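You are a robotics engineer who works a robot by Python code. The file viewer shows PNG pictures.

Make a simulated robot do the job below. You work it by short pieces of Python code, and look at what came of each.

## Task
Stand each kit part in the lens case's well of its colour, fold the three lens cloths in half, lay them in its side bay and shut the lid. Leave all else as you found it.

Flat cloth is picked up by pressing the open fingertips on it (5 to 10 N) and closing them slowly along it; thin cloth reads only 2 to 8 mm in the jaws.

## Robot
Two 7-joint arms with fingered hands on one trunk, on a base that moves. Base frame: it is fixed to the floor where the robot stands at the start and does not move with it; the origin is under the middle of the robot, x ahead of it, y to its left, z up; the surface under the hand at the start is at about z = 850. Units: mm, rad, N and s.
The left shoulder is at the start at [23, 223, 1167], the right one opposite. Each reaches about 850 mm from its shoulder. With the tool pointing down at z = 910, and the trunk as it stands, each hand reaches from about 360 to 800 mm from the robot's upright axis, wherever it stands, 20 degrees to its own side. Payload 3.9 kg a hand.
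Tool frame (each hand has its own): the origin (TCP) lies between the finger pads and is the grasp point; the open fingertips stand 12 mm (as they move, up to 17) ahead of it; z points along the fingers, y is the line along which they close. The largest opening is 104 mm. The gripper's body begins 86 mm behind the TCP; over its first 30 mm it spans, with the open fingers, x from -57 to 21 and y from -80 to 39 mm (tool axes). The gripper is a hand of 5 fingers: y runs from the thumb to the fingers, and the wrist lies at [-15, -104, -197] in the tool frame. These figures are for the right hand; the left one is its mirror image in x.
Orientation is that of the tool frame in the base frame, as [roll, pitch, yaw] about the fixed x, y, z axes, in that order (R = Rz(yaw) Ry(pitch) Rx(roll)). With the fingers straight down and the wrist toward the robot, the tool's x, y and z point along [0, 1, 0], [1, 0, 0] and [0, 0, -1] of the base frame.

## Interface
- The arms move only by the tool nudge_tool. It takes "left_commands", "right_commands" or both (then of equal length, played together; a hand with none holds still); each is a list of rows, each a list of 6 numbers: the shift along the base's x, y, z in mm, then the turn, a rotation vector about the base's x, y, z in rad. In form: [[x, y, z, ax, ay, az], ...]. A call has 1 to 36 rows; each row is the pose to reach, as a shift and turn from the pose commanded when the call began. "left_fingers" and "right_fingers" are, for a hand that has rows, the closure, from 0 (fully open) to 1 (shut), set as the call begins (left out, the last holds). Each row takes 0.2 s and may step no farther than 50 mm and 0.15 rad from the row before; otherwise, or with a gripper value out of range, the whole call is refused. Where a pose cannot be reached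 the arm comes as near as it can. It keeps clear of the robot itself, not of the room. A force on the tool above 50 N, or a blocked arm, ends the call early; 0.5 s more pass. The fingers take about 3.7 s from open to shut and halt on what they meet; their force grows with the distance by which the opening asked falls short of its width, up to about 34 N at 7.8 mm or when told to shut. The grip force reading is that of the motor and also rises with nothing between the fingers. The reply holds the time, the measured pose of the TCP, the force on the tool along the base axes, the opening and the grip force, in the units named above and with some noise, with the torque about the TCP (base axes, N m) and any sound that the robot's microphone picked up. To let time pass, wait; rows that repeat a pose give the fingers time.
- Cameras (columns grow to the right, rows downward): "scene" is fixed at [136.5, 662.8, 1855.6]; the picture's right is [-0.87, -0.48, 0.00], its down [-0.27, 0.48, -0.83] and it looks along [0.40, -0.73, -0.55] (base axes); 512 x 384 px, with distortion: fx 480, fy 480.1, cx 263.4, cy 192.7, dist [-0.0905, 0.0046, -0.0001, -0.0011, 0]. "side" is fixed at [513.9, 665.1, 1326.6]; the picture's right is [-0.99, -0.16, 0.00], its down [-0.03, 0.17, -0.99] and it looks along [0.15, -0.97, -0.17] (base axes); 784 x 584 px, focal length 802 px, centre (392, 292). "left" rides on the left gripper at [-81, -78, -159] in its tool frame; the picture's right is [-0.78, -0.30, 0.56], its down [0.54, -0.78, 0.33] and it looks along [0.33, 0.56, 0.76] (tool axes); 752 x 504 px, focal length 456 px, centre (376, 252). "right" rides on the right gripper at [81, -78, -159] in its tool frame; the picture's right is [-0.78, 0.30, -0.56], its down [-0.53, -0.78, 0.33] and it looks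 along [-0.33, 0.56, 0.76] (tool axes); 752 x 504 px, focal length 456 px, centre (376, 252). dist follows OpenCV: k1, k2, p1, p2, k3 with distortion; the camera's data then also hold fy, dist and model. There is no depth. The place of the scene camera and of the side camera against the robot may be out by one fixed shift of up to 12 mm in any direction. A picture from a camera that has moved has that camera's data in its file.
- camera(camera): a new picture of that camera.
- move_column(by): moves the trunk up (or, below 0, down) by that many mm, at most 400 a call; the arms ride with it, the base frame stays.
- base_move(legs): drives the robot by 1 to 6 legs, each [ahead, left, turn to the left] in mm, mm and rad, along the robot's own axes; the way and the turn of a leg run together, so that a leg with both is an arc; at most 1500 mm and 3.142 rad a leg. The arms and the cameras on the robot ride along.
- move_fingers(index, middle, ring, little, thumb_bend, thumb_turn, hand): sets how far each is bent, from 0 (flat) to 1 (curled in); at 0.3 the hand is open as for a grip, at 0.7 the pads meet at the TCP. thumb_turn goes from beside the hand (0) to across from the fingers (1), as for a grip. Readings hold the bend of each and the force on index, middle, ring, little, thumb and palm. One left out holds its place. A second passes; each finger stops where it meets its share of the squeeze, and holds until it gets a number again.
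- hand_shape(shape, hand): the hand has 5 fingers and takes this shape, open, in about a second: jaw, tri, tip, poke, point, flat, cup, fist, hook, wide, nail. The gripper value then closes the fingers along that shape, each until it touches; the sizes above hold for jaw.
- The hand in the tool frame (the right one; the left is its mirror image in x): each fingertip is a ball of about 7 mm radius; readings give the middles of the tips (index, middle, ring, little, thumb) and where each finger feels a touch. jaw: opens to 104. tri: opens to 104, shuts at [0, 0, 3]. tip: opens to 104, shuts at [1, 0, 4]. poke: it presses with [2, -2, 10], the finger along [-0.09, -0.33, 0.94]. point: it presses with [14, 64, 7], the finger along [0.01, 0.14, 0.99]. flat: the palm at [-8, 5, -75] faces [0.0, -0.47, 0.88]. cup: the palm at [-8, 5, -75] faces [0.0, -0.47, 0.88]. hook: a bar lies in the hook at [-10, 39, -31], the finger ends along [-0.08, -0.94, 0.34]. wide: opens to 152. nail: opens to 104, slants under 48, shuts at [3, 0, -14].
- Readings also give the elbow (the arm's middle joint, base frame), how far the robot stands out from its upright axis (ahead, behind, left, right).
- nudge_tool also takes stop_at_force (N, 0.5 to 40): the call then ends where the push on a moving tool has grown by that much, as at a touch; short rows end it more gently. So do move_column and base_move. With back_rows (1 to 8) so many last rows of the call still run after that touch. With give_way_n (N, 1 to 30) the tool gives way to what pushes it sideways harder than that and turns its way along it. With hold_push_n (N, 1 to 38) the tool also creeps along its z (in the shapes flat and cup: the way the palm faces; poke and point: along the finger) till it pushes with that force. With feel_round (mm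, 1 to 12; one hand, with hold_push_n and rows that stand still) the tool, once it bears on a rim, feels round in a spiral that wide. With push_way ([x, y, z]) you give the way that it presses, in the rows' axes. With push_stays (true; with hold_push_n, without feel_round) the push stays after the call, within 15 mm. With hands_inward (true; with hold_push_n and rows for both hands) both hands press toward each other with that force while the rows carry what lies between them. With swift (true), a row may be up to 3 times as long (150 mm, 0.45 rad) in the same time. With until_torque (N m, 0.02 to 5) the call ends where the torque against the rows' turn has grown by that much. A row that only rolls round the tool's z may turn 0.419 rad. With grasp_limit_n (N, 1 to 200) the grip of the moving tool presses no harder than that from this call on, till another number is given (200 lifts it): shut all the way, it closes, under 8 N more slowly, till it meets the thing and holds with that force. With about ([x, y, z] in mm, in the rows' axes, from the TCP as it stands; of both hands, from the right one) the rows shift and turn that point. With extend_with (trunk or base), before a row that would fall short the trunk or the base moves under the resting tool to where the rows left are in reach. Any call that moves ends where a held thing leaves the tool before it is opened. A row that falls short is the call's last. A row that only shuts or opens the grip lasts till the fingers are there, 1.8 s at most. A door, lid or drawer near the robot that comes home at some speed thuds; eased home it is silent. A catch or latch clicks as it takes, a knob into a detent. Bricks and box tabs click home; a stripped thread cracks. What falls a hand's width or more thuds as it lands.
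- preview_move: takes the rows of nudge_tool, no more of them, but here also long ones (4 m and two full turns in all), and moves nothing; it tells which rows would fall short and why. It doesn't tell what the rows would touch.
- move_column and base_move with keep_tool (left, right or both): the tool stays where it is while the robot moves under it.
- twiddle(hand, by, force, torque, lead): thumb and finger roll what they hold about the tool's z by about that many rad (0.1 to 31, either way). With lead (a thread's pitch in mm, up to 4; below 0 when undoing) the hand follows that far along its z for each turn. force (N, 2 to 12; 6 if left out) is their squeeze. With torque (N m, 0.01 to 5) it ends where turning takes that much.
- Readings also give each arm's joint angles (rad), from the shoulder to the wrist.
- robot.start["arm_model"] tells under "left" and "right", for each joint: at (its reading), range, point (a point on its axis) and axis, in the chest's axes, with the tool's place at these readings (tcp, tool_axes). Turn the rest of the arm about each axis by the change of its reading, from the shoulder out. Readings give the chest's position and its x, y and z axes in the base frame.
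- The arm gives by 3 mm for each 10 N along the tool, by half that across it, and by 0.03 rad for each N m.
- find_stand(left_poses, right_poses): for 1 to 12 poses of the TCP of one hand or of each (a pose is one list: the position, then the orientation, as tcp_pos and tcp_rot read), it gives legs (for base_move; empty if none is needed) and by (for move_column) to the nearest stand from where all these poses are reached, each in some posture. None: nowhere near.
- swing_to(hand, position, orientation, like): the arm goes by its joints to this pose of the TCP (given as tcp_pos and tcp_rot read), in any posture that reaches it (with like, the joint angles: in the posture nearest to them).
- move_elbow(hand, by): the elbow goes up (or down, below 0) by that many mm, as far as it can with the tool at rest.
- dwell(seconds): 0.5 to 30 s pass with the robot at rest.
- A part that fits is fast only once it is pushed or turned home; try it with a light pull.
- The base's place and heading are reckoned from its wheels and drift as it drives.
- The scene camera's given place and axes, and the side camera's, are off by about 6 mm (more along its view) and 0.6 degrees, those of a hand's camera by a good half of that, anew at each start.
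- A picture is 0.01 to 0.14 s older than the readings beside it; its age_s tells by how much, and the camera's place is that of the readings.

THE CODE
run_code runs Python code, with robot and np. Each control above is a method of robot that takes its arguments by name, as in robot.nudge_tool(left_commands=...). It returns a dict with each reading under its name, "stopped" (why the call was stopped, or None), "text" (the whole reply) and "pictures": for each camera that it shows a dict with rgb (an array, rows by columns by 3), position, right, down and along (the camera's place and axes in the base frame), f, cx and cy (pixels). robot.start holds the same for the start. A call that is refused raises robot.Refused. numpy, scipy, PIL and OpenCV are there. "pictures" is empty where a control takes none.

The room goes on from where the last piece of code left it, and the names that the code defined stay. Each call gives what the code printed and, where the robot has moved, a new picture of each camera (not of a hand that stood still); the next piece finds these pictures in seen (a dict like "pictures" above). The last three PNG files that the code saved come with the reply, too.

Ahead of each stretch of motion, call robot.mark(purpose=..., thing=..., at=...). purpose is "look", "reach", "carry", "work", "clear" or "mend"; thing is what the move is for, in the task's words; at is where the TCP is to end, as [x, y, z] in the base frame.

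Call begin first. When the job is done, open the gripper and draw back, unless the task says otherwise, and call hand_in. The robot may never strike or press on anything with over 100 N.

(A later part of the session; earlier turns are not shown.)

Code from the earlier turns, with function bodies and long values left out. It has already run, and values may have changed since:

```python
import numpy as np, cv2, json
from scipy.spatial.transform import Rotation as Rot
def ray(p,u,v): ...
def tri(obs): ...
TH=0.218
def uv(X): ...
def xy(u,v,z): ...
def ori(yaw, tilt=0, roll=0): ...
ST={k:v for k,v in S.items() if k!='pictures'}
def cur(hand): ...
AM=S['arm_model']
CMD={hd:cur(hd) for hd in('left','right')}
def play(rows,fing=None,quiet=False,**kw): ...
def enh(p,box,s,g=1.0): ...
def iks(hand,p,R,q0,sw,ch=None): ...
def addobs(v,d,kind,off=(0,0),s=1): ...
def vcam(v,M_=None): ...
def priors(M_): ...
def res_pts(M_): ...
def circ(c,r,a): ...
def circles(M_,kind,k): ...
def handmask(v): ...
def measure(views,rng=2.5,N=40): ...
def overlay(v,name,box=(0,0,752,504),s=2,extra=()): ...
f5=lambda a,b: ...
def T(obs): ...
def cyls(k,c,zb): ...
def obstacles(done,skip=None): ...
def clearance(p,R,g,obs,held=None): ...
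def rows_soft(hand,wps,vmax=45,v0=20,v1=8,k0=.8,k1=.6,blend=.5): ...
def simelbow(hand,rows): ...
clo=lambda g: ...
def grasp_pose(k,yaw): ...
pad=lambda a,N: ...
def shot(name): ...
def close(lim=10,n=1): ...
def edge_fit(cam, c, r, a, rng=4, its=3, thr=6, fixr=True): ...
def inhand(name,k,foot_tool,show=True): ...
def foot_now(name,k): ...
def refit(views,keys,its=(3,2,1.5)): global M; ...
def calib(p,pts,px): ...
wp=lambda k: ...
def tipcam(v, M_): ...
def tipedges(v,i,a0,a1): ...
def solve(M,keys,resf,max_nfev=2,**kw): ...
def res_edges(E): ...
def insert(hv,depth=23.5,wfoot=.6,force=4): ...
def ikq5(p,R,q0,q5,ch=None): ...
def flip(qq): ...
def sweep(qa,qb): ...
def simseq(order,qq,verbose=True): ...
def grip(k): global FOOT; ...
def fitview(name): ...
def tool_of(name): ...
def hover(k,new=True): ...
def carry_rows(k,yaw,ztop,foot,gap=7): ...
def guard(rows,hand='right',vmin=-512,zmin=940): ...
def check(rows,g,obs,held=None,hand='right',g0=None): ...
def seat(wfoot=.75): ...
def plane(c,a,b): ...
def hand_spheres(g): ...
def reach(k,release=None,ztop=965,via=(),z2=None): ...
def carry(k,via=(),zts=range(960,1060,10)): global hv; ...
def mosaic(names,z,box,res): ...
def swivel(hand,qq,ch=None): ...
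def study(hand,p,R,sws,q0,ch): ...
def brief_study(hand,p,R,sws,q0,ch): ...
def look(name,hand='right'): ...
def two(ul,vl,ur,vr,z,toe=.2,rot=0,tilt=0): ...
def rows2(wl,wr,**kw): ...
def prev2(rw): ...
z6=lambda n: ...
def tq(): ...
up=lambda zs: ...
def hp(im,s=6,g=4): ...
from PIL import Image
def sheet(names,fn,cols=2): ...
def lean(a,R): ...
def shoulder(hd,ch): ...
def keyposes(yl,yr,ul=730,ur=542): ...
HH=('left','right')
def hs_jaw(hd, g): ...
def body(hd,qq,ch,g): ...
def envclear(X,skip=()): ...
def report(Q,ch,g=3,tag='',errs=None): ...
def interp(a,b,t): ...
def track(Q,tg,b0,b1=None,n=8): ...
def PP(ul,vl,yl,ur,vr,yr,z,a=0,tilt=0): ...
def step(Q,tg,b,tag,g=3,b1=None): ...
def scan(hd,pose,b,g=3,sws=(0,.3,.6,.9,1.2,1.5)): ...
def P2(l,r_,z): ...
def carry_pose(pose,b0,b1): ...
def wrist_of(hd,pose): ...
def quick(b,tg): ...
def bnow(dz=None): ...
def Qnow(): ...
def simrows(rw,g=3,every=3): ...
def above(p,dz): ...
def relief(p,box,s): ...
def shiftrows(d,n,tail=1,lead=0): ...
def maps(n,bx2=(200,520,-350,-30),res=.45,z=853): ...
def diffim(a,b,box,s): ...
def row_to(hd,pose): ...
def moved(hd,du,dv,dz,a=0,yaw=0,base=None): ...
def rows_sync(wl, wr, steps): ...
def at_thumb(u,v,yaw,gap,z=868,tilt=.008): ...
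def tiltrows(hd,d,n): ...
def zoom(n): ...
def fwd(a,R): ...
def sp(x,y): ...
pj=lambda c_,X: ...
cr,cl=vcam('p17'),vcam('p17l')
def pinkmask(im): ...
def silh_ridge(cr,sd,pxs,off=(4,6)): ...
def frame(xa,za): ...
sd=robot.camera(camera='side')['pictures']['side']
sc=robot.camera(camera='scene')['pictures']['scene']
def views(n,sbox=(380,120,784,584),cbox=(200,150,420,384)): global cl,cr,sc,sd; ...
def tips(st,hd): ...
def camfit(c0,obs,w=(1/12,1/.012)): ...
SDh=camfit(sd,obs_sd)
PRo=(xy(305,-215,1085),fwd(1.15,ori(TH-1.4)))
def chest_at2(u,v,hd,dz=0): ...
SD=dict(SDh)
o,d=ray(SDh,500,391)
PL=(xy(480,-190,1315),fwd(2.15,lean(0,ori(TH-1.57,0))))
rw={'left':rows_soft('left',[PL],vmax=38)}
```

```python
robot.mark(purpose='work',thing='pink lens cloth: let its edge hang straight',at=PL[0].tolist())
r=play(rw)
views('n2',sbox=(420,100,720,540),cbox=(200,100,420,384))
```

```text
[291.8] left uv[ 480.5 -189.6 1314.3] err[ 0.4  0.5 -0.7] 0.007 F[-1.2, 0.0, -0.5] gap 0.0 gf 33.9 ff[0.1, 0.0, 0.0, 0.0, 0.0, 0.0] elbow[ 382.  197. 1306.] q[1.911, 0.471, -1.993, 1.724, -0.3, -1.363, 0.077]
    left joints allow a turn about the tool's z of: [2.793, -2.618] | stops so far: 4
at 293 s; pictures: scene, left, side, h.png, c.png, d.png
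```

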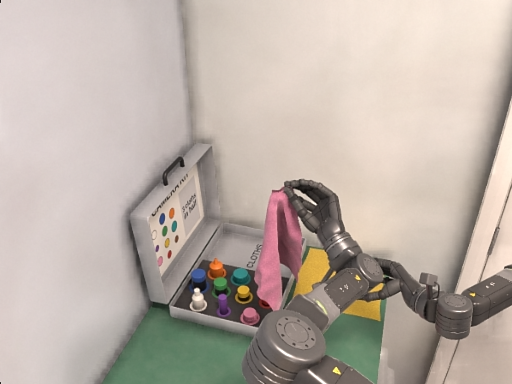

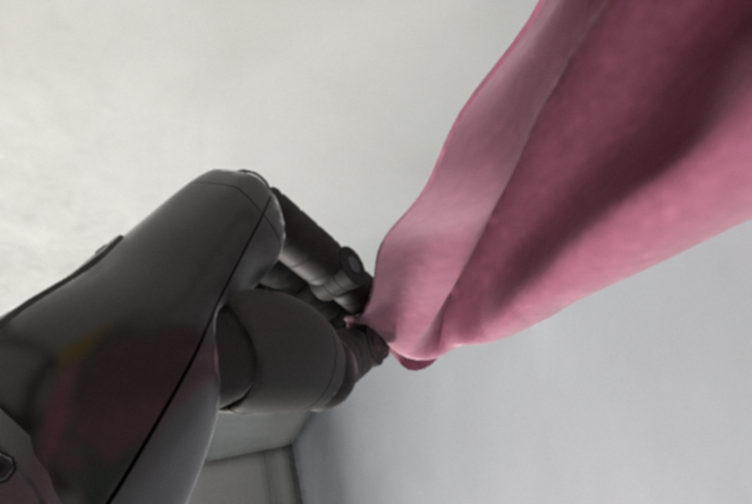

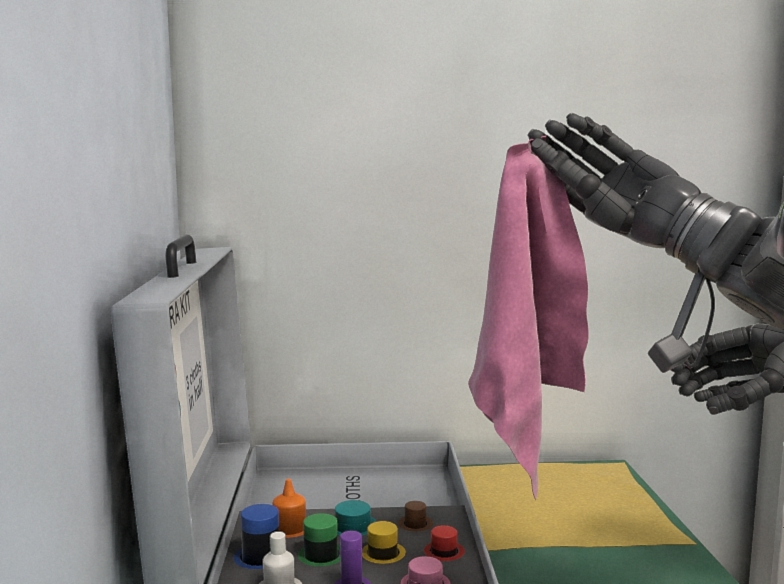

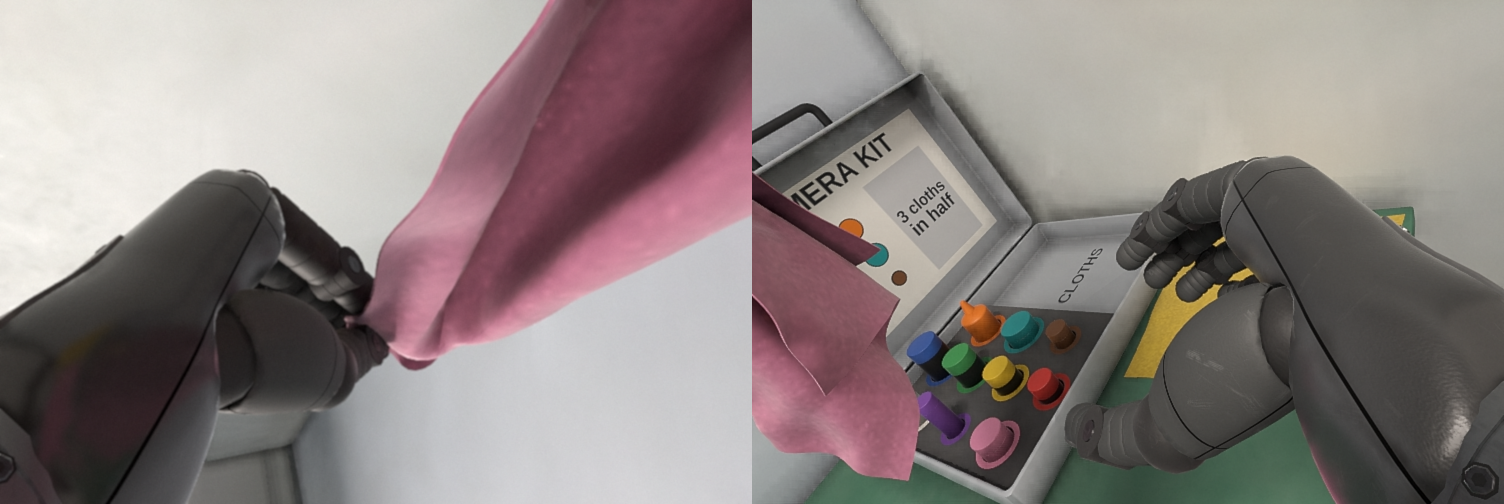

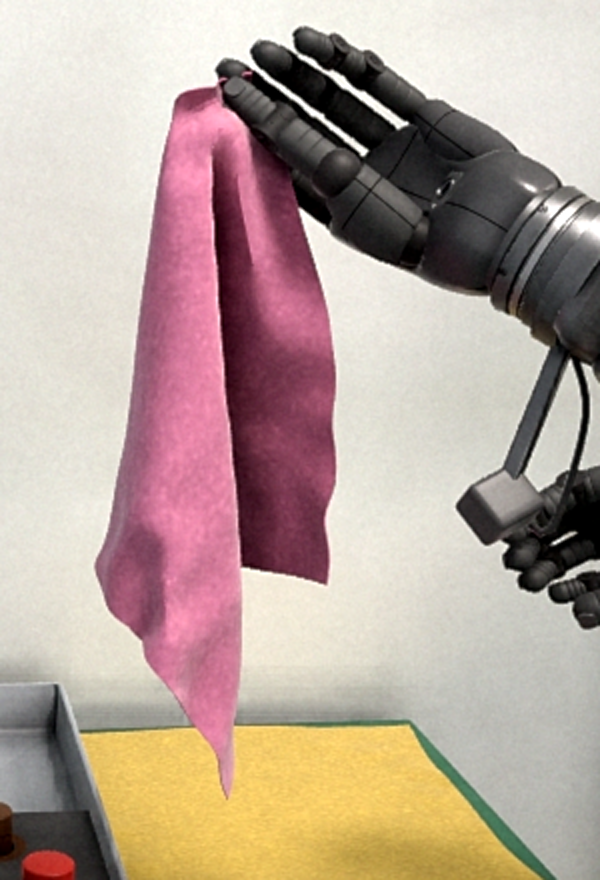

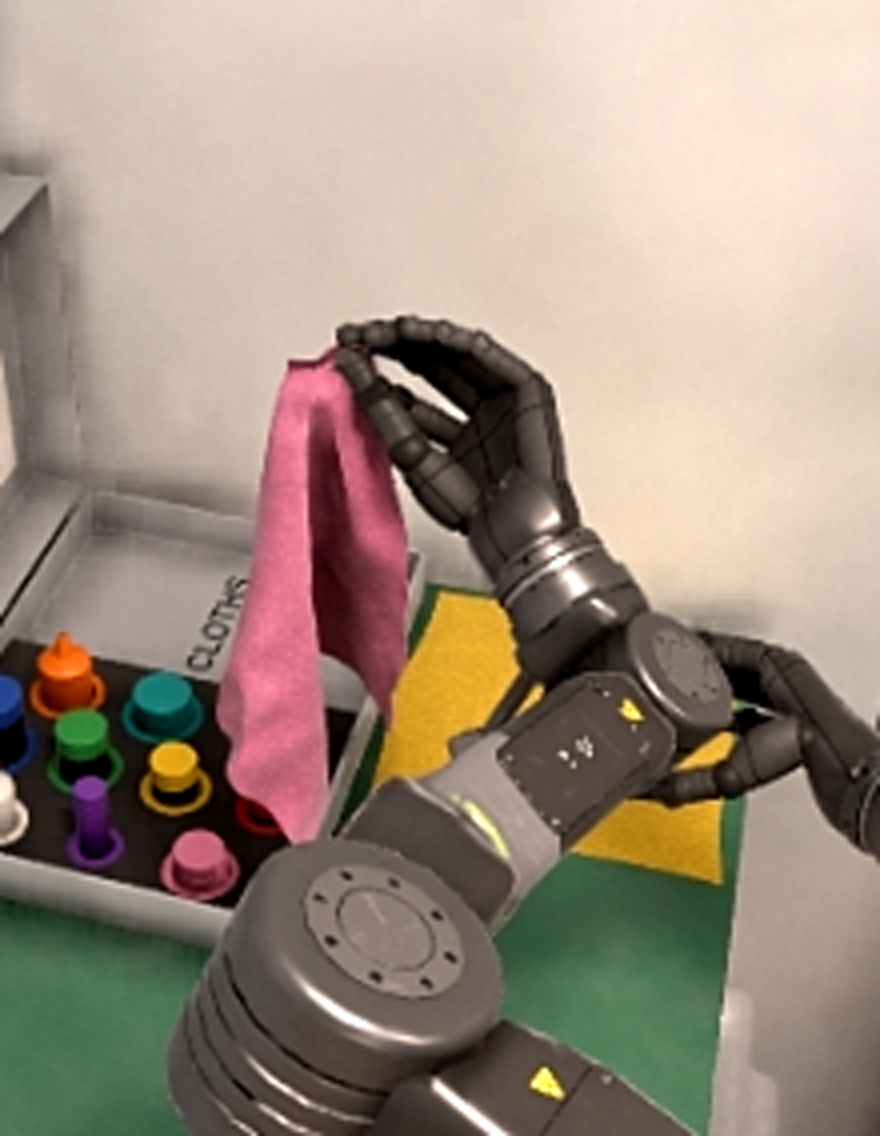

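```python
Image.fromarray(enh(cr,(0,130,250,504),3)).save('a.png');Image.fromarray(enh(sd,(520,300,620,420),8)).save('b.png')
print('B',T([(SDh,584,391.5),(cr,74,394)]))
X,_=tri([(SDh,584,391.5),(cr,74,394)]);print(pj(sc,X))
def epi(cam1,p,cam2,vs):
    o,d=ray(cam1,*p)
    for v in vs:
        t=(v-uv(o)[1])/uv(d)[1];X=o+d*t;print('  ',uv(X).round(),pj(cam2,X).round())
print('BC');epi(SDh,(545,385),cr,(-170,-185,-200,-215,-230))
print('BA');epi(SDh,(585,340),cr,(-150,-160,-170,-180,-190))
```

```text
B (array([ 440.7, -150.6, 1103.8]), [1.5, 1.5])
[[290.721 280.537]]
BC
   [ 471. -170. 1103.] [[ 83. 359.]]
   [ 467. -185. 1098.] [[113. 343.]]
   [ 463. -200. 1094.] [[141. 329.]]
   [ 460. -215. 1089.] [[167. 315.]]
   [ 456. -230. 1084.] [[192. 302.]]
BA
   [ 441. -150. 1150.] [[ -9. 336.]]
   [ 438. -160. 1148.] [[ 19. 322.]]
   [ 435. -170. 1145.] [[ 46. 310.]]
   [ 432. -180. 1143.] [[ 71. 298.]]
   [ 429. -190. 1140.] [[ 95. 286.]]
at 293 s; pictures: a.png, b.png
```

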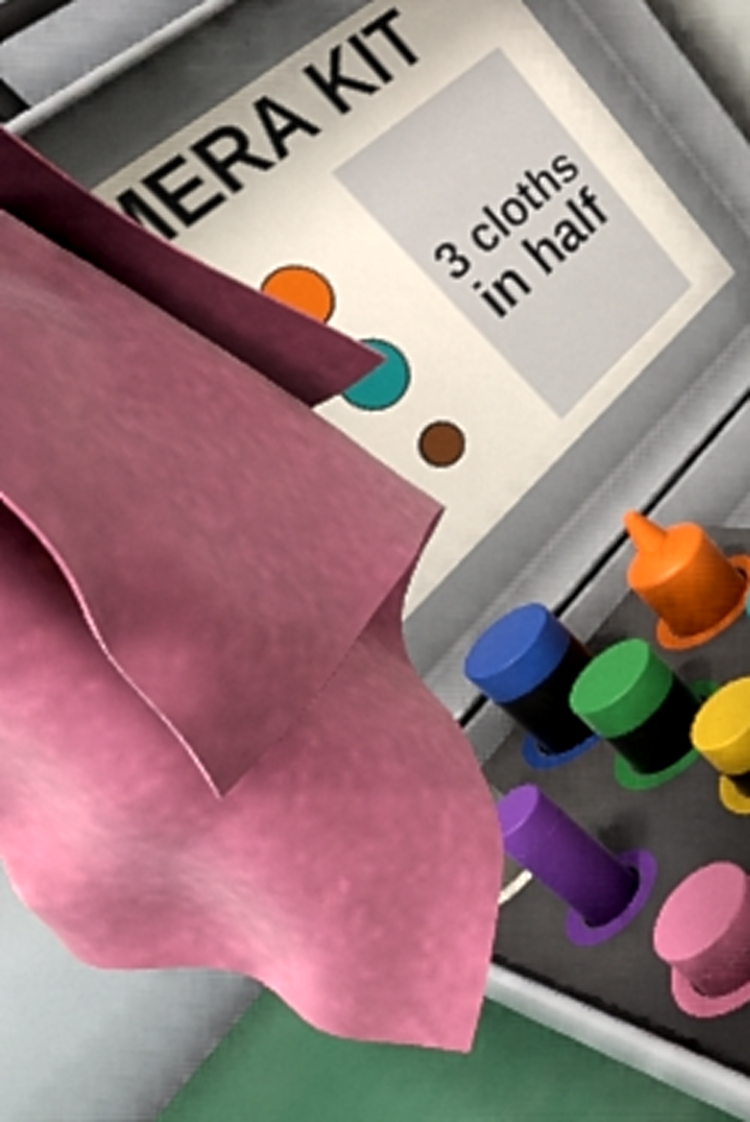

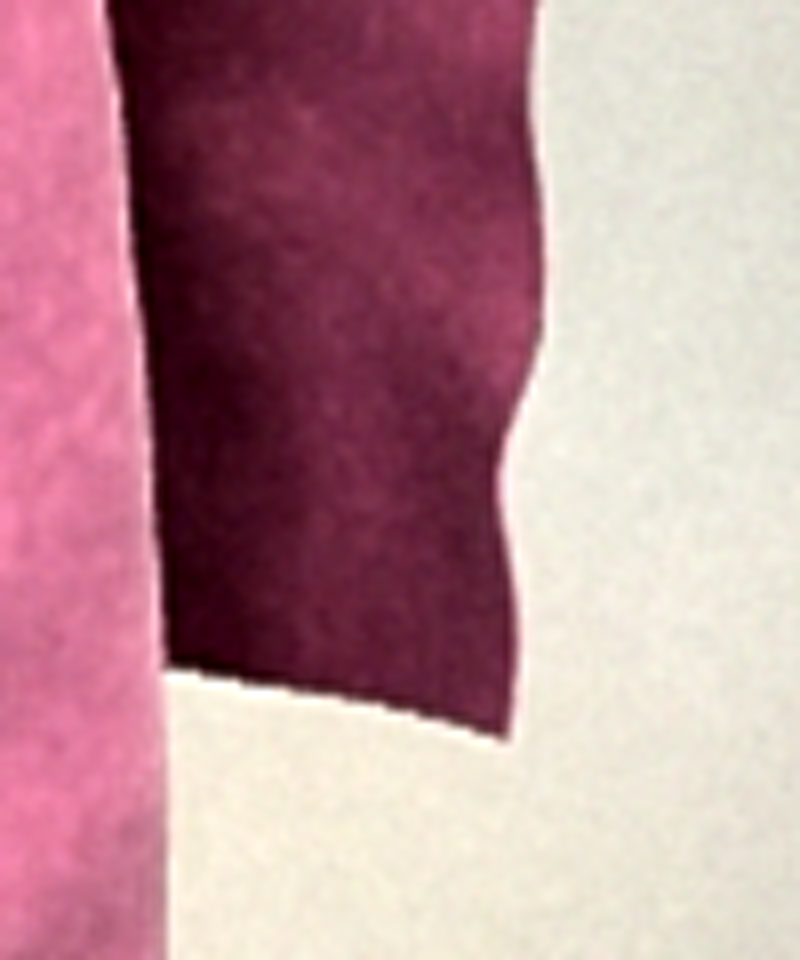

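```python
Bc=xy(440.7,-150.6,1103.8);eA=xy(-4,-13,43);eA/=np.linalg.norm(eA);eC=xy(25,-39,-7);eC-=eA*(eC@eA);eC/=np.linalg.norm(eC)
G=Bc+eA*19+eC*20;print(uv(G).round())
def hs(h,pitch=0,roll=0):
    # right hand, handshake: heading h, pitch>0 fingers up, roll>0 index tilts to the right
    return Rot.from_euler('z',h).as_matrix()@fwd(np.pi/2+pitch,ori(TH-np.pi/2))@Rot.from_euler('z',roll).as_matrix()
print(uv(hs(0,0,.3)[:,0]))
for h in (.3,.1,-.1,-.3):
  for pt in (0,.3):
    for rl in (0,.4):
      Q,E=track(Qnow(),{'right':(G,hs(h,pt,rl))},bnow())
      B_={hd:body(hd,Q[hd],None,60 if hd=='right' else 3) for hd in HH};a,b=B_['left'][0],B_['right'][0]
      D=np.linalg.norm(a[:,None,:3]-b[None,:,:3],axis=2)-a[:,None,3]-b[None,:,3];i,j=np.unravel_index(D.argmin(),D.shape)
      print(h,pt,rl,'self %.0f'%D.min(),i,j,Q['right'].round(2),'E%.0f'%E['right'])
print([ (i,uv(x[:3]).round().tolist(),x[3]) for i,x in enumerate(a) if i>=30])
```

```text
[ 450. -172. 1118.]
[ 0.    -0.296  0.955]
0.3 0 0 self -9 35 36 [ 1.13  0.21 -1.34  1.55 -0.36 -0.85  3.  ] E0
0.3 0 0.4 self 8 35 35 [ 1.16  0.2  -1.25  1.58  0.06 -0.92  3.  ] E0
0.3 0.3 0 self 24 36 18 [ 0.63 -0.09 -0.73  1.41 -1.01 -0.4   3.  ] E0
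0.3 0.3 0.4 self 15 36 18 [ 0.79  0.06 -0.91  1.51 -0.37 -0.62  3.  ] E0
0.1 0 0 self -41 35 36 [ 1.12  0.11 -1.35  1.52 -0.42 -1.13  3.  ] E0
0.1 0 0.4 self -15 35 36 [ 1.06  0.07 -1.16  1.56 -0.13 -1.17  3.  ] E0
0.1 0.3 0 self 5 35 36 [ 0.55 -0.25 -0.65  1.38 -1.26 -0.53  3.  ] E0
0.1 0.3 0.4 self 8 36 18 [ 0.69 -0.1  -0.82  1.5  -0.64 -0.78  3.  ] E0
-0.1 0 0 self -61 35 36 [ 1.11 -0.01 -1.35  1.44 -0.48 -1.36  3.  ] E0
-0.1 0 0.4 self -49 35 36 [ 0.99 -0.08 -1.09  1.48 -0.34 -1.35  3.  ] E0
-0.1 0.3 0 self -12 35 36 [ 0.5  -0.4  -0.57  1.32 -1.5  -0.66  3.  ] E6
-0.1 0.3 0.4 self -16 35 36 [ 0.58 -0.32 -0.69  1.41 -0.97 -0.84  3.  ] E0
-0.3 0 0 self -45 35 36 [ 1.1  -0.15 -1.33  1.29 -0.55 -1.54  3.  ] E0
-0.3 0 0.4 self -79 35 36 [ 0.93 -0.26 -0.99  1.34 -0.57 -1.47  3.  ] E0
-0.3 0.3 0 self -17 35 36 [ 0.59 -0.4  -0.71  1.24 -1.47 -0.99  3.  ] E17
-0.3 0.3 0.4 self -36 35 36 [ 0.58 -0.4  -0.68  1.38 -1.11 -1.    3.  ] E18
[(30, [402.0, -188.0, 1252.0], np.float64(16.0)), (31, [389.0, -174.0, 1244.0], np.float64(17.0)), (32, [377.0, -160.0, 1236.0], np.float64(18.0)), (33, [359.0, -138.0, 1255.0], np.float64(38.0)), (34, [338.0, -118.0, 1241.0], np.float64(44.0)), (35, [307.0, -84.0, 1221.0], np.float64(56.0)), (36, [385.0, -104.0, 1154.0], np.float64(31.0)), (37, [356.0, -98.0, 1181.0], np.float64(16.0)), (38, [322.0, -27.0, 1238.0], np.float64(50.8)), (39, [338.0, 29.0, 1255.0], np.float64(53.6)), (40, [353.0, 85.0, 1272.0], np.float64(56.4)), (41, [369.0, 141.0, 1289.0], np.float64(59.2)), (42, [384.0, 197.0, 1306.0], np.float64(75.0)), (43, [309.0, 222.0, 1284.0], np.float64(62.0)), (44, [234.0, 247.0, 1262.0], np.float64(62.0)), (45, [159.0, 272.0, 1240.0], np.float64(62.0)), (46, [84.0, 297.0, 1218.0], np.float64(62.0))]
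at 293 s; pictures: none, as the robot has not moved
```

```python
def handpts(hd,pose,g):
    s_=hs_jaw(hd,g);return np.c_[pose[0]+s_[:,:3]@pose[1].T,s_[:,3]]
def clr(a,b):
    D=np.linalg.norm(a[:,None,:3]-b[None,:,:3],axis=2)-a[:,None,3]-b[None,:,3];i,j=np.unravel_index(D.argmin(),D.shape);return D.min(),i,j
aL=body('left',Qnow()['left'],None,3)[0]
nrm=np.cross(eC,eA)
for h in (0,-.3,-.6):
  for pt in (.4,.6,.8,1.0):
    out=[]
    for rl in (0,.3,.6,.9):
      R=hs(h,pt,rl);d,i,j=clr(aL,handpts('right',(G,R),50))
      out.append(f"rl{rl}: self {d:4.0f} mis {np.arccos(R[:,1]@nrm):.2f}")
    print(h,pt,' | '.join(out))
```

```text
0 0.4 rl0: self   15 mis 1.05 | rl0.3: self    8 mis 1.12 | rl0.6: self    5 mis 1.22 | rl0.9: self    5 mis 1.35
0 0.6 rl0: self   30 mis 1.05 | rl0.3: self   19 mis 1.17 | rl0.6: self   12 mis 1.32 | rl0.9: self   11 mis 1.49
0 0.8 rl0: self   36 mis 1.05 | rl0.3: self   26 mis 1.22 | rl0.6: self   20 mis 1.41 | rl0.9: self   19 mis 1.61
0 1.0 rl0: self   39 mis 1.05 | rl0.3: self   30 mis 1.26 | rl0.6: self   24 mis 1.49 | rl0.9: self   23 mis 1.72
-0.3 0.4 rl0: self   16 mis 0.76 | rl0.3: self   -7 mis 0.83 | rl0.6: self  -12 mis 0.96 | rl0.9: self   -7 mis 1.14
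-0.3 0.6 rl0: self   34 mis 0.76 | rl0.3: self   22 mis 0.88 | rl0.6: self   11 mis 1.05 | rl0.9: self    4 mis 1.26
-0.3 0.8 rl0: self   43 mis 0.76 | rl0.3: self   31 mis 0.93 | rl0.6: self   20 mis 1.14 | rl0.9: self   13 mis 1.36
-0.3 1.0 rl0: self   47 mis 0.76 | rl0.3: self   36 mis 0.97 | rl0.6: self   27 mis 1.21 | rl0.9: self   21 mis 1.46
-0.6 0.4 rl0: self   22 mis 0.49 | rl0.3: self    7 mis 0.54 | rl0.6: self  -12 mis 0.71 | rl0.9: self  -18 mis 0.94
-0.6 0.6 rl0: self   38 mis 0.49 | rl0.3: self   31 mis 0.59 | rl0.6: self   18 mis 0.79 | rl0.9: self    8 mis 1.03
-0.6 0.8 rl0: self   52 mis 0.49 | rl0.3: self   39 mis 0.64 | rl0.6: self   27 mis 0.86 | rl0.9: self   16 mis 1.11
-0.6 1.0 rl0: self   56 mis 0.49 | rl0.3: self   45 mis 0.68 | rl0.6: self   34 mis 0.92 | rl0.9: self   25 mis 1.19
at 293 s; pictures: none, as the robot has not moved
```

```python
pl,Rl=CMD['left']
def conf(u,v,psi,z=1315,h=-.55,pt=.5,rl=0,back=0):
    Rz=Rot.from_euler('z',psi).as_matrix();p=xy(u,v,z);R=Rz@hs(h,pt,rl)
    return {'left':(p,Rz@Rl),'right':(p+Rz@(G-pl)-R[:,2]*back,R)}
lim={hd:np.array(AM[hd]['range']) for hd in HH}
for (u,v) in((480,-190),(420,-250),(380,-300),(340,-340)):
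  for psi in(.2,.45,.7):
    tg=conf(u,v,psi);Q,E=track(Qnow(),tg,bnow())
    B_={hd:body(hd,Q[hd],None,50 if hd=='right' else 3) for hd in HH}
    print(u,v,psi,'self %.0f'%clr(B_['left'][0],B_['right'][0])[0],'L',Q['left'].round(2),'E%.0f'%E['left'],'R',Q['right'].round(2),'E%.0f'%E['right'],envclear(B_['right'][0][B_['right'][1]:]),uv(B_['right'][0][B_['right'][1]+4,:3]).round())
```

```text
480 -190 0.2 self -13 L [ 1.88  0.34 -1.97  1.59 -0.21 -1.53 -0.03] E0 R [ 0.55 -0.4  -0.68  1.32 -1.55 -0.97  3.  ] E58 135table#1 [ -7. -39. 970.]
480 -190 0.45 self -3 L [ 1.84  0.19 -1.95  1.38 -0.12 -1.69 -0.14] E0 R [ 0.45 -0.4  -0.49  1.42 -1.51 -0.54  3.  ] E44 132table#1 [-25. -26. 955.]
480 -190 0.7 self 11 L [ 1.79  0.03 -1.94  1.09 -0.06 -1.79 -0.23] E0 R [ 0.44 -0.4  -0.32  1.4  -1.42 -0.15  3.  ] E28 125table#1 [-28. -27. 953.]
420 -250 0.2 self -3 L [ 1.84  0.11 -1.93  1.41 -0.16 -1.57 -0.07] E0 R [ 0.43 -0.32 -0.53  1.5  -1.57 -0.8   3.  ] E41 136table#1 [-41. -42. 944.]
420 -250 0.45 self 9 L [ 1.8  -0.05 -1.92  1.16 -0.09 -1.7  -0.18] E0 R [ 0.34 -0.4  -0.27  1.56 -1.55 -0.29  3.  ] E28 133table#0 [-47. -10. 941.]
420 -250 0.7 self 30 L [ 1.74 -0.24 -1.92  0.77 -0.05 -1.73 -0.28] E0 R [ 0.38 -0.4  -0.1   1.44 -0.71  0.12  2.27] E0 110table#0 [-41. -20. 944.]
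380 -300 0.2 self 4 L [ 1.81 -0.09 -1.9   1.19 -0.13 -1.54 -0.1 ] E0 R [ 0.37 -0.3  -0.37  1.6  -1.57 -0.62  3.  ] E33 140table#0 [-59. -40. 933.]
380 -300 0.45 self 18 L [ 1.75 -0.27 -1.9   0.85 -0.08 -1.61 -0.21] E0 R [ 0.32 -0.4  -0.1   1.61 -1.55 -0.11  3.  ] E18 136table#0 [-52.  -9. 937.]
380 -300 0.7 self 30 L [ 1.59 -0.4  -1.58  0.54 -0.45 -1.61 -0.41] E19 R [ 0.38 -0.23 -0.1   1.52 -1.08  0.09  2.8 ] E0 126table#0 [-71. -63. 928.]
340 -340 0.2 self 9 L [ 1.77 -0.27 -1.89  0.96 -0.12 -1.49 -0.12] E0 R [ 0.32 -0.3  -0.21  1.67 -1.57 -0.45  3.  ] E26 147table#0 [-71. -31. 926.]
340 -340 0.45 self 30 L [ 1.59 -0.4  -1.58  0.67 -0.44 -1.51 -0.36] E14 R [ 0.32 -0.4   0.06  1.6  -0.62  0.09  2.09] E0 133table#0 [-54. -11. 936.]
340 -340 0.7 self 27 L [ 1.58 -0.4  -1.57  0.65 -0.46 -1.65 -0.46] E54 R [ 0.38 -0.04 -0.15  1.58 -0.99  0.04  2.91] E0 152table#0 [-112. -109.  919.]
at 293 s; pictures: none, as the robot has not moved
```

```python
for (u,v,psi,h,pt) in((480,-190,0,.05,.4),(440,-240,.3,-.15,.42),(420,-270,.35,-.25,.45),(420,-270,.45,-.3,.42),(400,-290,.4,-.4,.42)):
    tg=conf(u,v,psi,h=h,pt=pt);tb=conf(u,v,psi,h=h,pt=pt,back=70)
    a=robot.preview_move(left_commands=[row_to('left',tb['left']).tolist(),row_to('left',tg['left']).tolist()],right_commands=[row_to('right',tb['right']).tolist(),row_to('right',tg['right']).tolist()])
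    print((u,v,psi,h,pt),[l for l in a['text'].split('\n') if 'fingertips' not in l])
    for sw in(.2,.5,.8,1.1):
        qq,e1,e2=iks('right',*tg['right'],[.6,0,-.7,1.5,-.8,-.6,2.8],sw);print('     ',qq.round(2),'sw %.2f e %.0f %.2f'%(swivel('right',qq,None),e1,e2))
```

```text
(480, -190, 0, 0.05, 0.4) ["right hand would fall short: row 1, 2 (row 1: the arm would meet the robot's body; short by 9.0 mm and 0.087 rad; the last pose is in reach with the trunk moved by -50.0 mm; with extend_with the robot looks for a place from which the rows are in reach)"]
      [ 0.44 -0.4  -0.47  1.4  -1.48 -0.4   3.  ] sw -0.14 e 11 0.06
      [ 0.44 -0.4  -0.48  1.39 -1.48 -0.4   3.  ] sw -0.14 e 11 0.06
      [ 0.44 -0.4  -0.48  1.39 -1.48 -0.4   3.  ] sw -0.14 e 11 0.06
      [ 0.44 -0.4  -0.48  1.39 -1.48 -0.4   3.  ] sw -0.14 e 11 0.06
(440, -240, 0.3, -0.15, 0.42) ["right hand would fall short: row 2 (row 2: the arm would meet the robot's body; short by 68.0 mm and 0.017 rad; another posture of the arm reaches the last pose; with extend_with the robot looks for a place from which the rows are in reach)"]
      [ 0.39 -0.36 -0.26  1.47 -1.43 -0.08  3.  ] sw -0.24 e 2 0.01
      [ 0.4  -0.33 -0.29  1.47 -1.4  -0.11  3.  ] sw -0.19 e 2 0.01
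      [ 0.4  -0.3  -0.32  1.48 -1.37 -0.14  3.  ] sw -0.15 e 2 0.01
      [ 0.41 -0.28 -0.34  1.48 -1.35 -0.16  3.  ] sw -0.12 e 3 0.02
(420, -270, 0.35, -0.25, 0.45) ["right hand would fall short: row 2 (row 2: the arm would meet the robot's body; short by 69.0 mm and 0.035 rad; another posture of the arm reaches the last pose; with extend_with the robot looks for a place from which the rows are in reach)"]
      [ 0.49 -0.06 -0.53  1.47  1.66  0.38  0.24] sw 0.20 e 0 0.00
      [ 0.38 -0.36 -0.17  1.5  -1.45 -0.03  3.  ] sw -0.30 e 3 0.02
      [ 0.38 -0.34 -0.19  1.51 -1.42 -0.05  3.  ] sw -0.26 e 3 0.02
      [ 0.38 -0.32 -0.22  1.51 -1.4  -0.08  3.  ] sw -0.23 e 4 0.02
(420, -270, 0.45, -0.3, 0.42) ["right hand would fall short: row 2 (row 2: the arm would meet the robot's body; short by 12.0 mm and 0.0 rad; another posture of the arm reaches the last pose; with extend_with the robot looks for a place from which the rows are in reach)"]
      [ 0.42 -0.2  -0.31  1.5  -1.27 -0.13  3.  ] sw -0.06 e 0 0.00
      [ 0.43 -0.18 -0.32  1.5  -1.25 -0.14  3.  ] sw -0.03 e 1 0.00
      [ 0.43 -0.17 -0.34  1.51 -1.24 -0.16  3.  ] sw -0.01 e 1 0.01
      [ 0.44 -0.16 -0.35  1.51 -1.22 -0.17  3.  ] sw 0.01 e 1 0.01
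(400, -290, 0.4, -0.4, 0.42) ["right hand would fall short: row 2 (row 2: the arm would meet the robot's body; short by 63.0 mm and 0.017 rad; another posture of the arm reaches the last pose; with extend_with the robot looks for a place from which the rows are in reach)"]
      [ 0.37 -0.3  -0.22  1.55 -1.44 -0.16  3.  ] sw -0.21 e 1 0.01
      [ 0.37 -0.27 -0.25  1.55 -1.41 -0.2   3.  ] sw -0.16 e 2 0.01
      [ 0.38 -0.24 -0.28  1.56 -1.38 -0.23  3.  ] sw -0.13 e 2 0.01
      [ 0.39 -0.22 -0.3   1.56 -1.36 -0.25  3.  ] sw -0.09 e 3 0.01
at 294 s; pictures: scene, side
```

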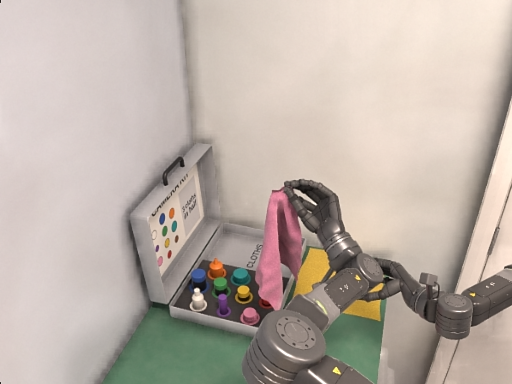

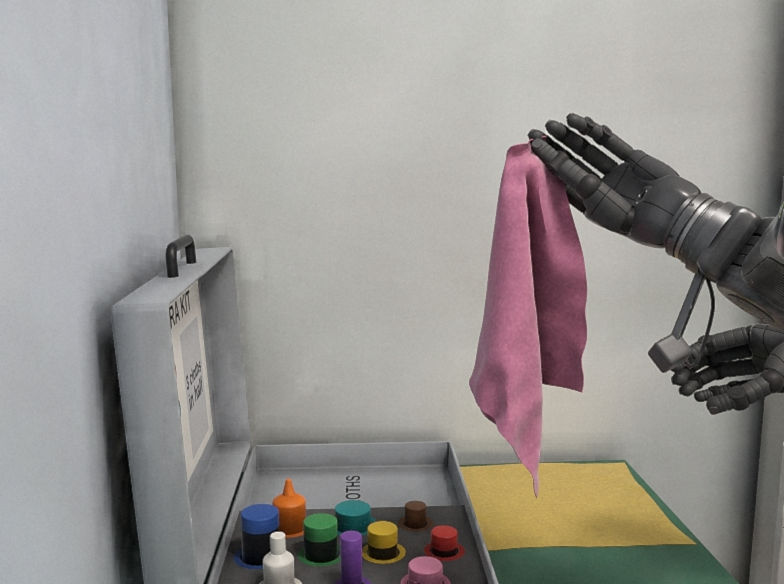

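```python
import scipy.sparse as sp, scipy.sparse.linalg as spl, time
class Cloth:
    def __init__(s,n=19,Lb=17.,ks=3e4,kd=1.5e3,L=250.):
        s.n=n;h=s.h=L/(n-1);I=s.I=np.arange(n*n).reshape(n,n);s.m=np.stack(np.meshgrid(np.arange(n),np.arange(n),indexing='ij'),-1).reshape(-1,2)*h
        w=np.ones(n);w[[0,-1]]=.5;s.w=np.outer(w,w).ravel()*h*h
        E1=np.r_[np.c_[I[:-1].ravel(),I[1:].ravel()],np.c_[I[:,:-1].ravel(),I[:,1:].ravel()]];E2=np.r_[np.c_[I[:-1,:-1].ravel(),I[1:,1:].ravel()],np.c_[I[1:,:-1].ravel(),I[:-1,1:].ravel()]]
        s.E=np.r_[E1,E2];s.k=np.r_[np.full(len(E1),ks),np.full(len(E2),kd)];s.l=np.linalg.norm(s.m[s.E[:,0]]-s.m[s.E[:,1]],axis=1)
        D2=sp.diags([1,-2,1],[0,1,2],shape=(n-2,n));D1=sp.diags([-1,1],[0,1],shape=(n-1,n));Id=sp.diags(np.sqrt(w))
        A=sp.vstack([sp.kron(D2,Id),sp.kron(Id,D2),np.sqrt(2)*sp.kron(D1,D1)]);s.K=(A.T@A*(Lb**3/h**2)).tocsr();s.K3=sp.kron(s.K,sp.eye(3)).tocsr()
        a=s.E[:,0,None]*3+np.arange(3);b=s.E[:,1,None]*3+np.arange(3);ab=np.c_[a,b];s.ri=np.repeat(ab,6,1).ravel();s.ci=np.tile(ab,(1,6)).ravel()
    def en(s,X,pin):
        d=X[s.E[:,0]]-X[s.E[:,1]];l=np.linalg.norm(d,axis=1)
        return .5*(s.k*(l-s.l)**2).sum()+.5*(X*(s.K@X)).sum()+s.w@X[:,2]+.5*1e5*((X[pin[0]]-pin[1])**2).sum()
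    def relax(s,X,pin,it=40,damp=.3,tol=.05):
        N=len(X)
        for k in range(it):
            d=X[s.E[:,0]]-X[s.E[:,1]];l=np.linalg.norm(d,axis=1);t=d/l[:,None];f=(s.k*(l-s.l))[:,None]*t
            g=s.K@X;np.add.at(g,s.E[:,0],f);np.add.at(g,s.E[:,1],-f);g[:,2]+=s.w;g[pin[0]]+=1e5*(X[pin[0]]-pin[1])
            tt=t[:,:,None]*t[:,None,:];H=s.k[:,None,None]*(tt+np.maximum(1-s.l/l,0)[:,None,None]*(np.eye(3)-tt))
            H6=np.block([[H,-H],[-H,H]]);dg=np.full(N,damp);dg[pin[0]]+=1e5
            Hs=sp.csc_matrix((H6.ravel(),(s.ri,s.ci)),shape=(3*N,3*N))+s.K3+sp.diags(np.repeat(dg,3))
            dx=-spl.splu(Hs.tocsc(),permc_spec='MMD_AT_PLUS_A',diag_pivot_thresh=0,options=dict(SymmetricMode=True)).solve(g.ravel()).reshape(-1,3)
            e0=s.en(X,pin);a=1.
            while s.en(X+a*dx,pin)>e0 and a>1e-3: a*=.5
            X=X+a*dx
            if np.abs(dx).max()<tol: break
        return X
CL=Cloth(ks=1e4,kd=1e3)
# material axes: first index along AB, second along AD
pidx=np.where(np.linalg.norm(CL.m-[17,17],axis=1)<16)[0]
def toolpts(m): 
    q=m-[17,17];return np.outer(q[:,0],[-1,0,-1])/2**.5+np.outer(q[:,1],[-1,0,1])/2**.5
Ruv=Rot.from_euler('z',-TH).as_matrix()
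def pinL(pitch,ln=0): return (pidx,toolpts(CL.m[pidx])@(Ruv@lean(ln,fwd(pitch,ori(TH-np.pi/2)))).T)
def descr(X):
    I=CL.I;B=X[I[-1,0]];c=X[I[-1,2]]-B;D=X[I[0,-1]];e=X[I[2,-1]]-D
    return f"B{B.round()} hB {np.arctan2(c[1],c[0]):.2f}  D{D.round()} hD {np.arctan2(e[1],e[0]):.2f} C{X[-1].round()}"
X=toolpts(CL.m)@(Ruv@fwd(1.15,ori(TH-np.pi/2))).T;X[:,1]+=((CL.m[:,0]-CL.m[:,1])/250)**2*60
t=time.time()
for k in range(4):
    X=CL.relax(X,pinL(1.15),60);print(descr(X),round(time.time()-t,1))
X115=X
```

```text
B[  50.   22. -213.] hB 2.69  D[  -5.   80. -218.] hD -0.91 C[ -32.  -34. -345.] 0.6
B[  52.   17. -212.] hB 2.62  D[  -2.   79. -218.] hD -0.96 C[ -34.  -33. -345.] 1.0
B[  52.   17. -212.] hB 2.62  D[  -2.   79. -218.] hD -0.96 C[ -34.  -33. -345.] 1.0
B[  52.   17. -212.] hB 2.61  D[  -2.   79. -218.] hD -0.96 C[ -34.  -33. -345.] 1.1
at 294 s; pictures: none, as the robot has not moved
```

```python
from scipy.spatial import cKDTree
class Cloth2(Cloth):
    def contacts(s,X):
        P=cKDTree(X).query_pairs(s.rc,output_type='ndarray')
        if len(P)==0: return P.reshape(0,2)
        return P[np.linalg.norm(s.m[P[:,0]]-s.m[P[:,1]],axis=1)>2.1*s.h]
    def en(s,X,pin):
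        P=s.contacts(X);l=np.linalg.norm(X[P[:,0]]-X[P[:,1]],axis=1)
        return Cloth.en(s,X,pin)+.5*s.kc*((s.rc-l)**2).sum()
    def relax(s,X,pin,it=40,damp=.5,tol=.05,cap=4.):
        N=len(X);s.rc=.95*s.h;s.kc=150.
        for k in range(it):
            P=s.contacts(X);E=np.r_[s.E,P];kk=np.r_[s.k,np.full(len(P),s.kc)];l0=np.r_[s.l,np.full(len(P),s.rc)]
            d=X[E[:,0]]-X[E[:,1]];l=np.linalg.norm(d,axis=1);t=d/l[:,None];f=(kk*(l-l0))[:,None]*t
            g=s.K@X;np.add.at(g,E[:,0],f);np.add.at(g,E[:,1],-f);g[:,2]+=s.w;g[pin[0]]+=1e5*(X[pin[0]]-pin[1])
            tt=t[:,:,None]*t[:,None,:];H=kk[:,None,None]*(tt+np.maximum(1-l0/l,0)[:,None,None]*(np.eye(3)-tt))
            ab=np.c_[E[:,0,None]*3+np.arange(3),E[:,1,None]*3+np.arange(3)];dg=np.full(N,damp);dg[pin[0]]+=1e5
            Hs=sp.csc_matrix((np.block([[H,-H],[-H,H]]).ravel(),(np.repeat(ab,6,1).ravel(),np.tile(ab,(1,6)).ravel())),shape=(3*N,3*N))+s.K3+sp.diags(np.repeat(dg,3))
            dx=-spl.splu(Hs.tocsc(),permc_spec='MMD_AT_PLUS_A',diag_pivot_thresh=0,options=dict(SymmetricMode=True)).solve(g.ravel()).reshape(-1,3)
            e0=s.en(X,pin);mx=np.abs(dx).max();a=min(1.,cap/mx)
            while s.en(X+a*dx,pin)>e0 and a>1e-3: a*=.5
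            X=X+a*dx
            if mx<tol: break
        return X
def path(X,a,b,n=8,it=25):
    for t in np.arange(1,n+1)/n: X=CL.relax(X,pinL(*(np.array(a)+(np.array(b)-np.array(a))*t)),it)
    return CL.relax(X,pinL(*b),80)
def sect(X):
    I=CL.I;return np.r_[X[I[-1,:]],X[I[-2::-1,-1]]]
def draw(Xs,names):
    im=np.full((300,260*len(Xs),3),255,np.uint8)
    for k,X in enumerate(Xs):
        S=sect(X);P=(np.c_[130-S[:,1]*1.3+260*k,160-S[:,0]*1.3]).astype(np.int32)
        cv2.polylines(im,[P],False,(200,0,100),2,cv2.LINE_AA);cv2.circle(im,(130+260*k,160),3,(0,0,0),-1)
        for q,tx in((P[0],'B'),(P[len(P)//2],'C'),(P[-1],'D')): cv2.putText(im,tx,tuple(int(x) for x in q),0,.6,(0,0,200),2)
        cv2.putText(im,names[k],(260*k+5,20),0,.5,(0,0,0),1)
    return im
rowsI=[]
for Lb in (24,32):
    CL=Cloth2(Lb=Lb,ks=6e4,kd=2e4);t=time.time()
    X=toolpts(CL.m)@(Ruv@fwd(1.15,ori(TH-np.pi/2))).T;X[:,1]+=((CL.m[:,0]-CL.m[:,1])/250)**2*30
    X1=CL.relax(X,pinL(1.15),300);X2=path(X1,(1.15,0),(2.15,0))
    print(Lb,descr(X1),'\n   ',descr(X2),round(time.time()-t));rowsI.append(draw([X1,X2],[f'Lb{Lb} 1.15','2.15']))
Image.fromarray(np.hstack(rowsI)).save('a.png')
```

```text
24 B[  45.   77. -186.] hB -3.04  D[  72.   52. -215.] hD -2.04 C[ -78.  -35. -318.] 
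    B[ -58.   32. -223.] hB -1.07  D[ -62.   58. -181.] hD 0.16 C[  89.  -17. -315.] 4
32 B[  -1.  128. -170.] hB -2.42  D[  93.   32. -211.] hD -2.20 C[ -78.  -35. -319.] 
    B[ -76.    3. -220.] hB -0.83  D[ -40.  114. -167.] hD -0.39 C[  93.  -14. -315.] 5
at 294 s; pictures: a.png
```

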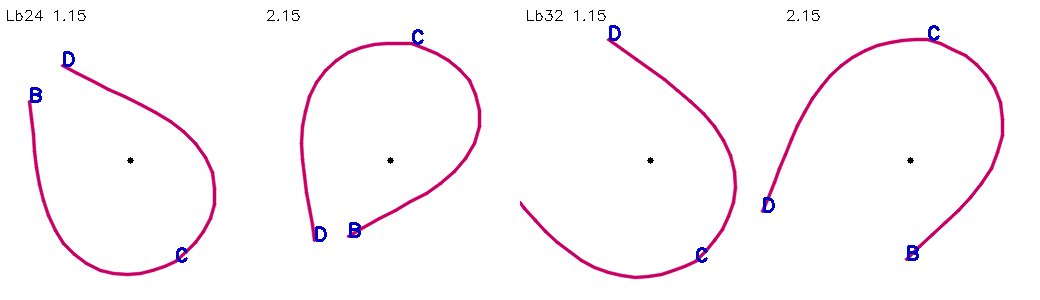

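```python
print('C',T([(SDh,535,498),(cr,157,480)]));print('f1');epi(cr,(147,302),SDh,(-190,-200,-210,-220));print('D');epi(cr,(127,250),SDh,(-190,-210,-230))
def init(pitch,k,ph,amp=.12):
    th=np.arctan2(CL.m[:,1]+1e-9,CL.m[:,0]+1e-9)/(np.pi/2);r=np.linalg.norm(CL.m,axis=1)
    X=toolpts(CL.m)@(Ruv@fwd(pitch,ori(TH-np.pi/2))).T;X[:,1]+=amp*np.cos(k*np.pi*th+ph)*r*r/250;return X
rowsI=[];t=time.time()
for Lb,k in ((11,3),(11,4),(15,3)):
    CL=Cloth2(n=21,Lb=Lb,ks=3e4,kd=5e3);pidx=np.where(np.linalg.norm(CL.m-[17,17],axis=1)<13)[0]
    X1=CL.relax(init(1.15,k,0),pinL(1.15),250);X2=path(X1,(1.15,0),(2.15,0));X3=path(X2,(2.15,0),(2.15,.7));X4=path(X2,(2.15,0),(2.15,-.7))
    print(Lb,k,round(time.time()-t));[print('   ',descr(x)) for x in (X1,X2,X3,X4)];rowsI.append(draw([X1,X2,X3,X4],[f'Lb{Lb} 1.15','2.15','lean+.7','lean-.7']))
Image.fromarray(np.vstack(rowsI)).save('a.png')
```

```text
C (array([ 484.1, -145. , 1004.6]), [1.2, 1.2])
f1
   [ 392. -190. 1131.] [[623. 349.]]
   [ 423. -200. 1119.] [[587. 359.]]
   [ 454. -210. 1106.] [[553. 369.]]
   [ 485. -220. 1094.] [[519. 379.]]
D
   [ 367. -190. 1161.] [[651. 318.]]
   [ 421. -210. 1145.] [[588. 330.]]
   [ 474. -230. 1130.] [[528. 341.]]
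11 3 13
    B[ -63.  -28. -207.] hB -0.84  D[  16.  -72. -219.] hD 1.38 C[ -46.   31. -328.]
    B[ -45.    6. -228.] hB -1.27  D[ -39.  -44. -206.] hD -0.12 C[  30.   44. -327.]
    B[ -23.   -0. -228.] hB -1.55  D[  41.  -42. -213.] hD 1.65 C[ -20.   12. -328.]
    B[ -52.  -24. -224.] hB 0.03  D[ -68.  -34. -204.] hD -0.01 C[  38.   22. -328.]
11 4 24
    B[ -41.  -59. -213.] hB -0.07  D[  43.   22. -225.] hD -1.46 C[ -32.   49. -327.]
    B[ -33.  -49. -225.] hB 1.24  D[  46.   17. -210.] hD -1.37 C[  24.    5. -328.]
    B[ -35.  -33. -227.] hB -1.06  D[  -3.   38. -214.] hD 0.12 C[ -11.   27. -327.]
    B[ -36.  -27. -226.] hB 1.09  D[  46.   -6. -215.] hD -1.98 C[  33.    6. -328.]
15 3 35
    B[ -25. -100. -198.] hB 0.66  D[  22.  -77. -217.] hD 1.46 C[ -53.   40. -327.]
    B[ -67.  -54. -218.] hB 0.57  D[ -55.  -55. -200.] hD 0.51 C[  51.   25. -327.]
    B[ -39.   -6. -226.] hB -1.30  D[  38.  -40. -212.] hD 1.33 C[ -15.   15. -328.]
    B[  -6.  -39. -225.] hB 2.08  D[ -63.   -6. -203.] hD -0.74 C[  45.   19. -329.]
at 294 s; pictures: a.png
```

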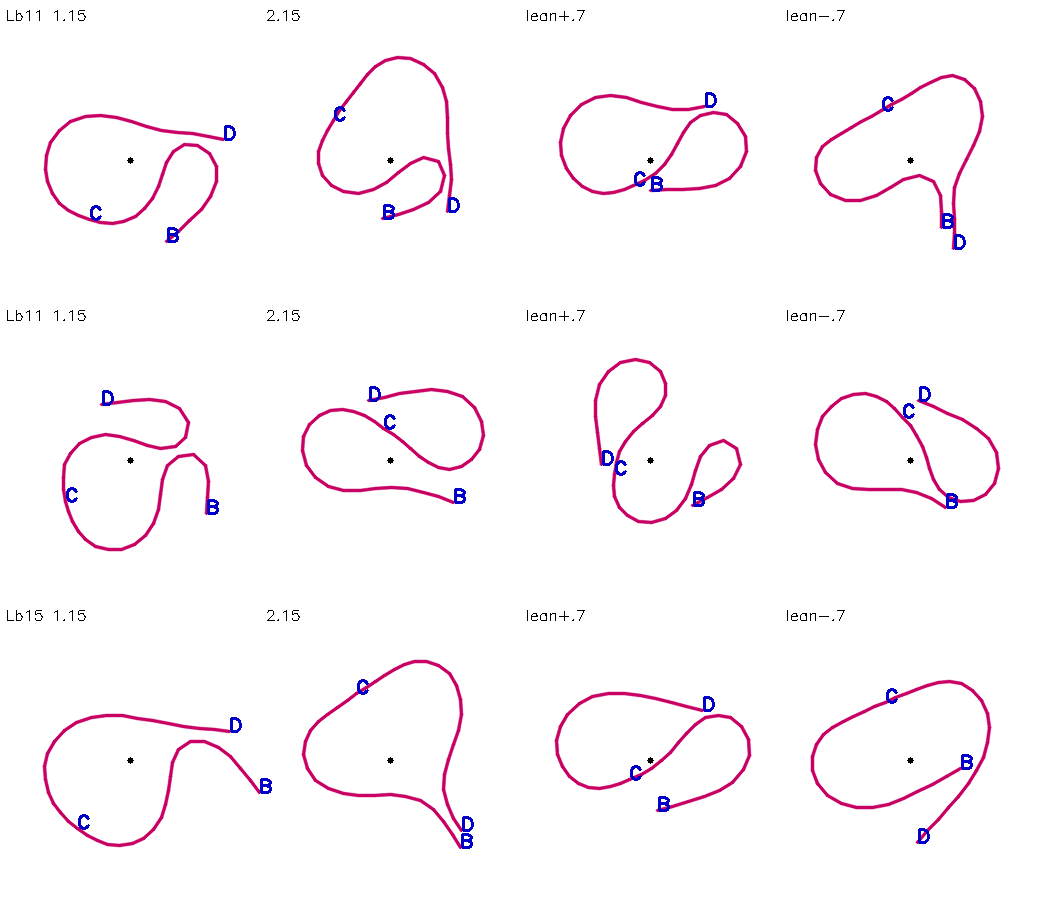

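```python
PL=(xy(470,-210,1315),lean(-.85,fwd(2.1,ori(TH-1.57,0))))
rw={'left':rows_soft('left',[PL],vmax=38)}
print(len(rw['left']));simrows(rw,60,3)
a=robot.preview_move(left_commands=rw['left'].tolist())
if 'every row' in a['text']:
    robot.mark(purpose='work',thing='pink lens cloth: turn its corner toward the right hand',at=PL[0].tolist())
    r=play(rw)
    views('n3',sbox=(420,100,720,540),cbox=(200,100,420,384))
```

```text
9
row3 self 50 (35,36)
      l [ 2.04  0.49 -2.03  1.78 -0.01 -1.2  -0.18] sw2.02 el [ 376.  212. 1341.] hand 304near#36 arm 336table#8 err 0
      r [ 1.26  0.49 -1.5   2.09 -0.06 -1.49  2.67] sw1.38 el [-109. -321. 1123.] hand 260near#8 arm 104cab#4 err 0
row6 self 68 (35,36)
      l [ 2.2   0.45 -2.09  1.76  0.4  -1.04 -0.52] sw2.12 el [ 356.  218. 1384.] hand 332lidtop#0 arm 336table#8 err 0
      r [ 1.26  0.49 -1.5   2.09 -0.06 -1.49  2.67] sw1.38 el [-109. -321. 1123.] hand 260near#8 arm 104cab#4 err 0
row9 self 82 (35,36)
      l [ 2.28  0.41 -2.13  1.71  0.66 -0.97 -0.75] sw2.18 el [ 340.  215. 1406.] hand 333lidtop#0 arm 336table#8 err 0
      r [ 1.26  0.49 -1.5   2.09 -0.06 -1.49  2.67] sw1.38 el [-109. -321. 1123.] hand 260near#8 arm 104cab#4 err 0
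every row is in reach
left fingertips at the last pose, as now bent (base frame): [[511.0, -99.0, 1311.0], [507.0, -118.0, 1319.0], [495.0, -123.0, 1331.0], [479.0, -134.0, 1334.0], [503.0, -108.0, 1317.0]]
[295.9] left uv[ 470.6 -209.1 1315.3] err[0.4 1.  0.3] 0.004 F[-1.0, 0.1, -0.6] gap 0.0 gf 33.9 ff[0.1, 0.1, 0.1, 0.0, 0.0, 0.0] elbow[ 336.  217. 1410.] q[2.297, 0.41, -2.143, 1.717, 0.663, -0.958, -0.737]
    left joints allow a turn about the tool's z of: [2.793, -4.538] | stops so far: 4
at 297 s; pictures: scene, left, side, h.png, c.png, d.png
```

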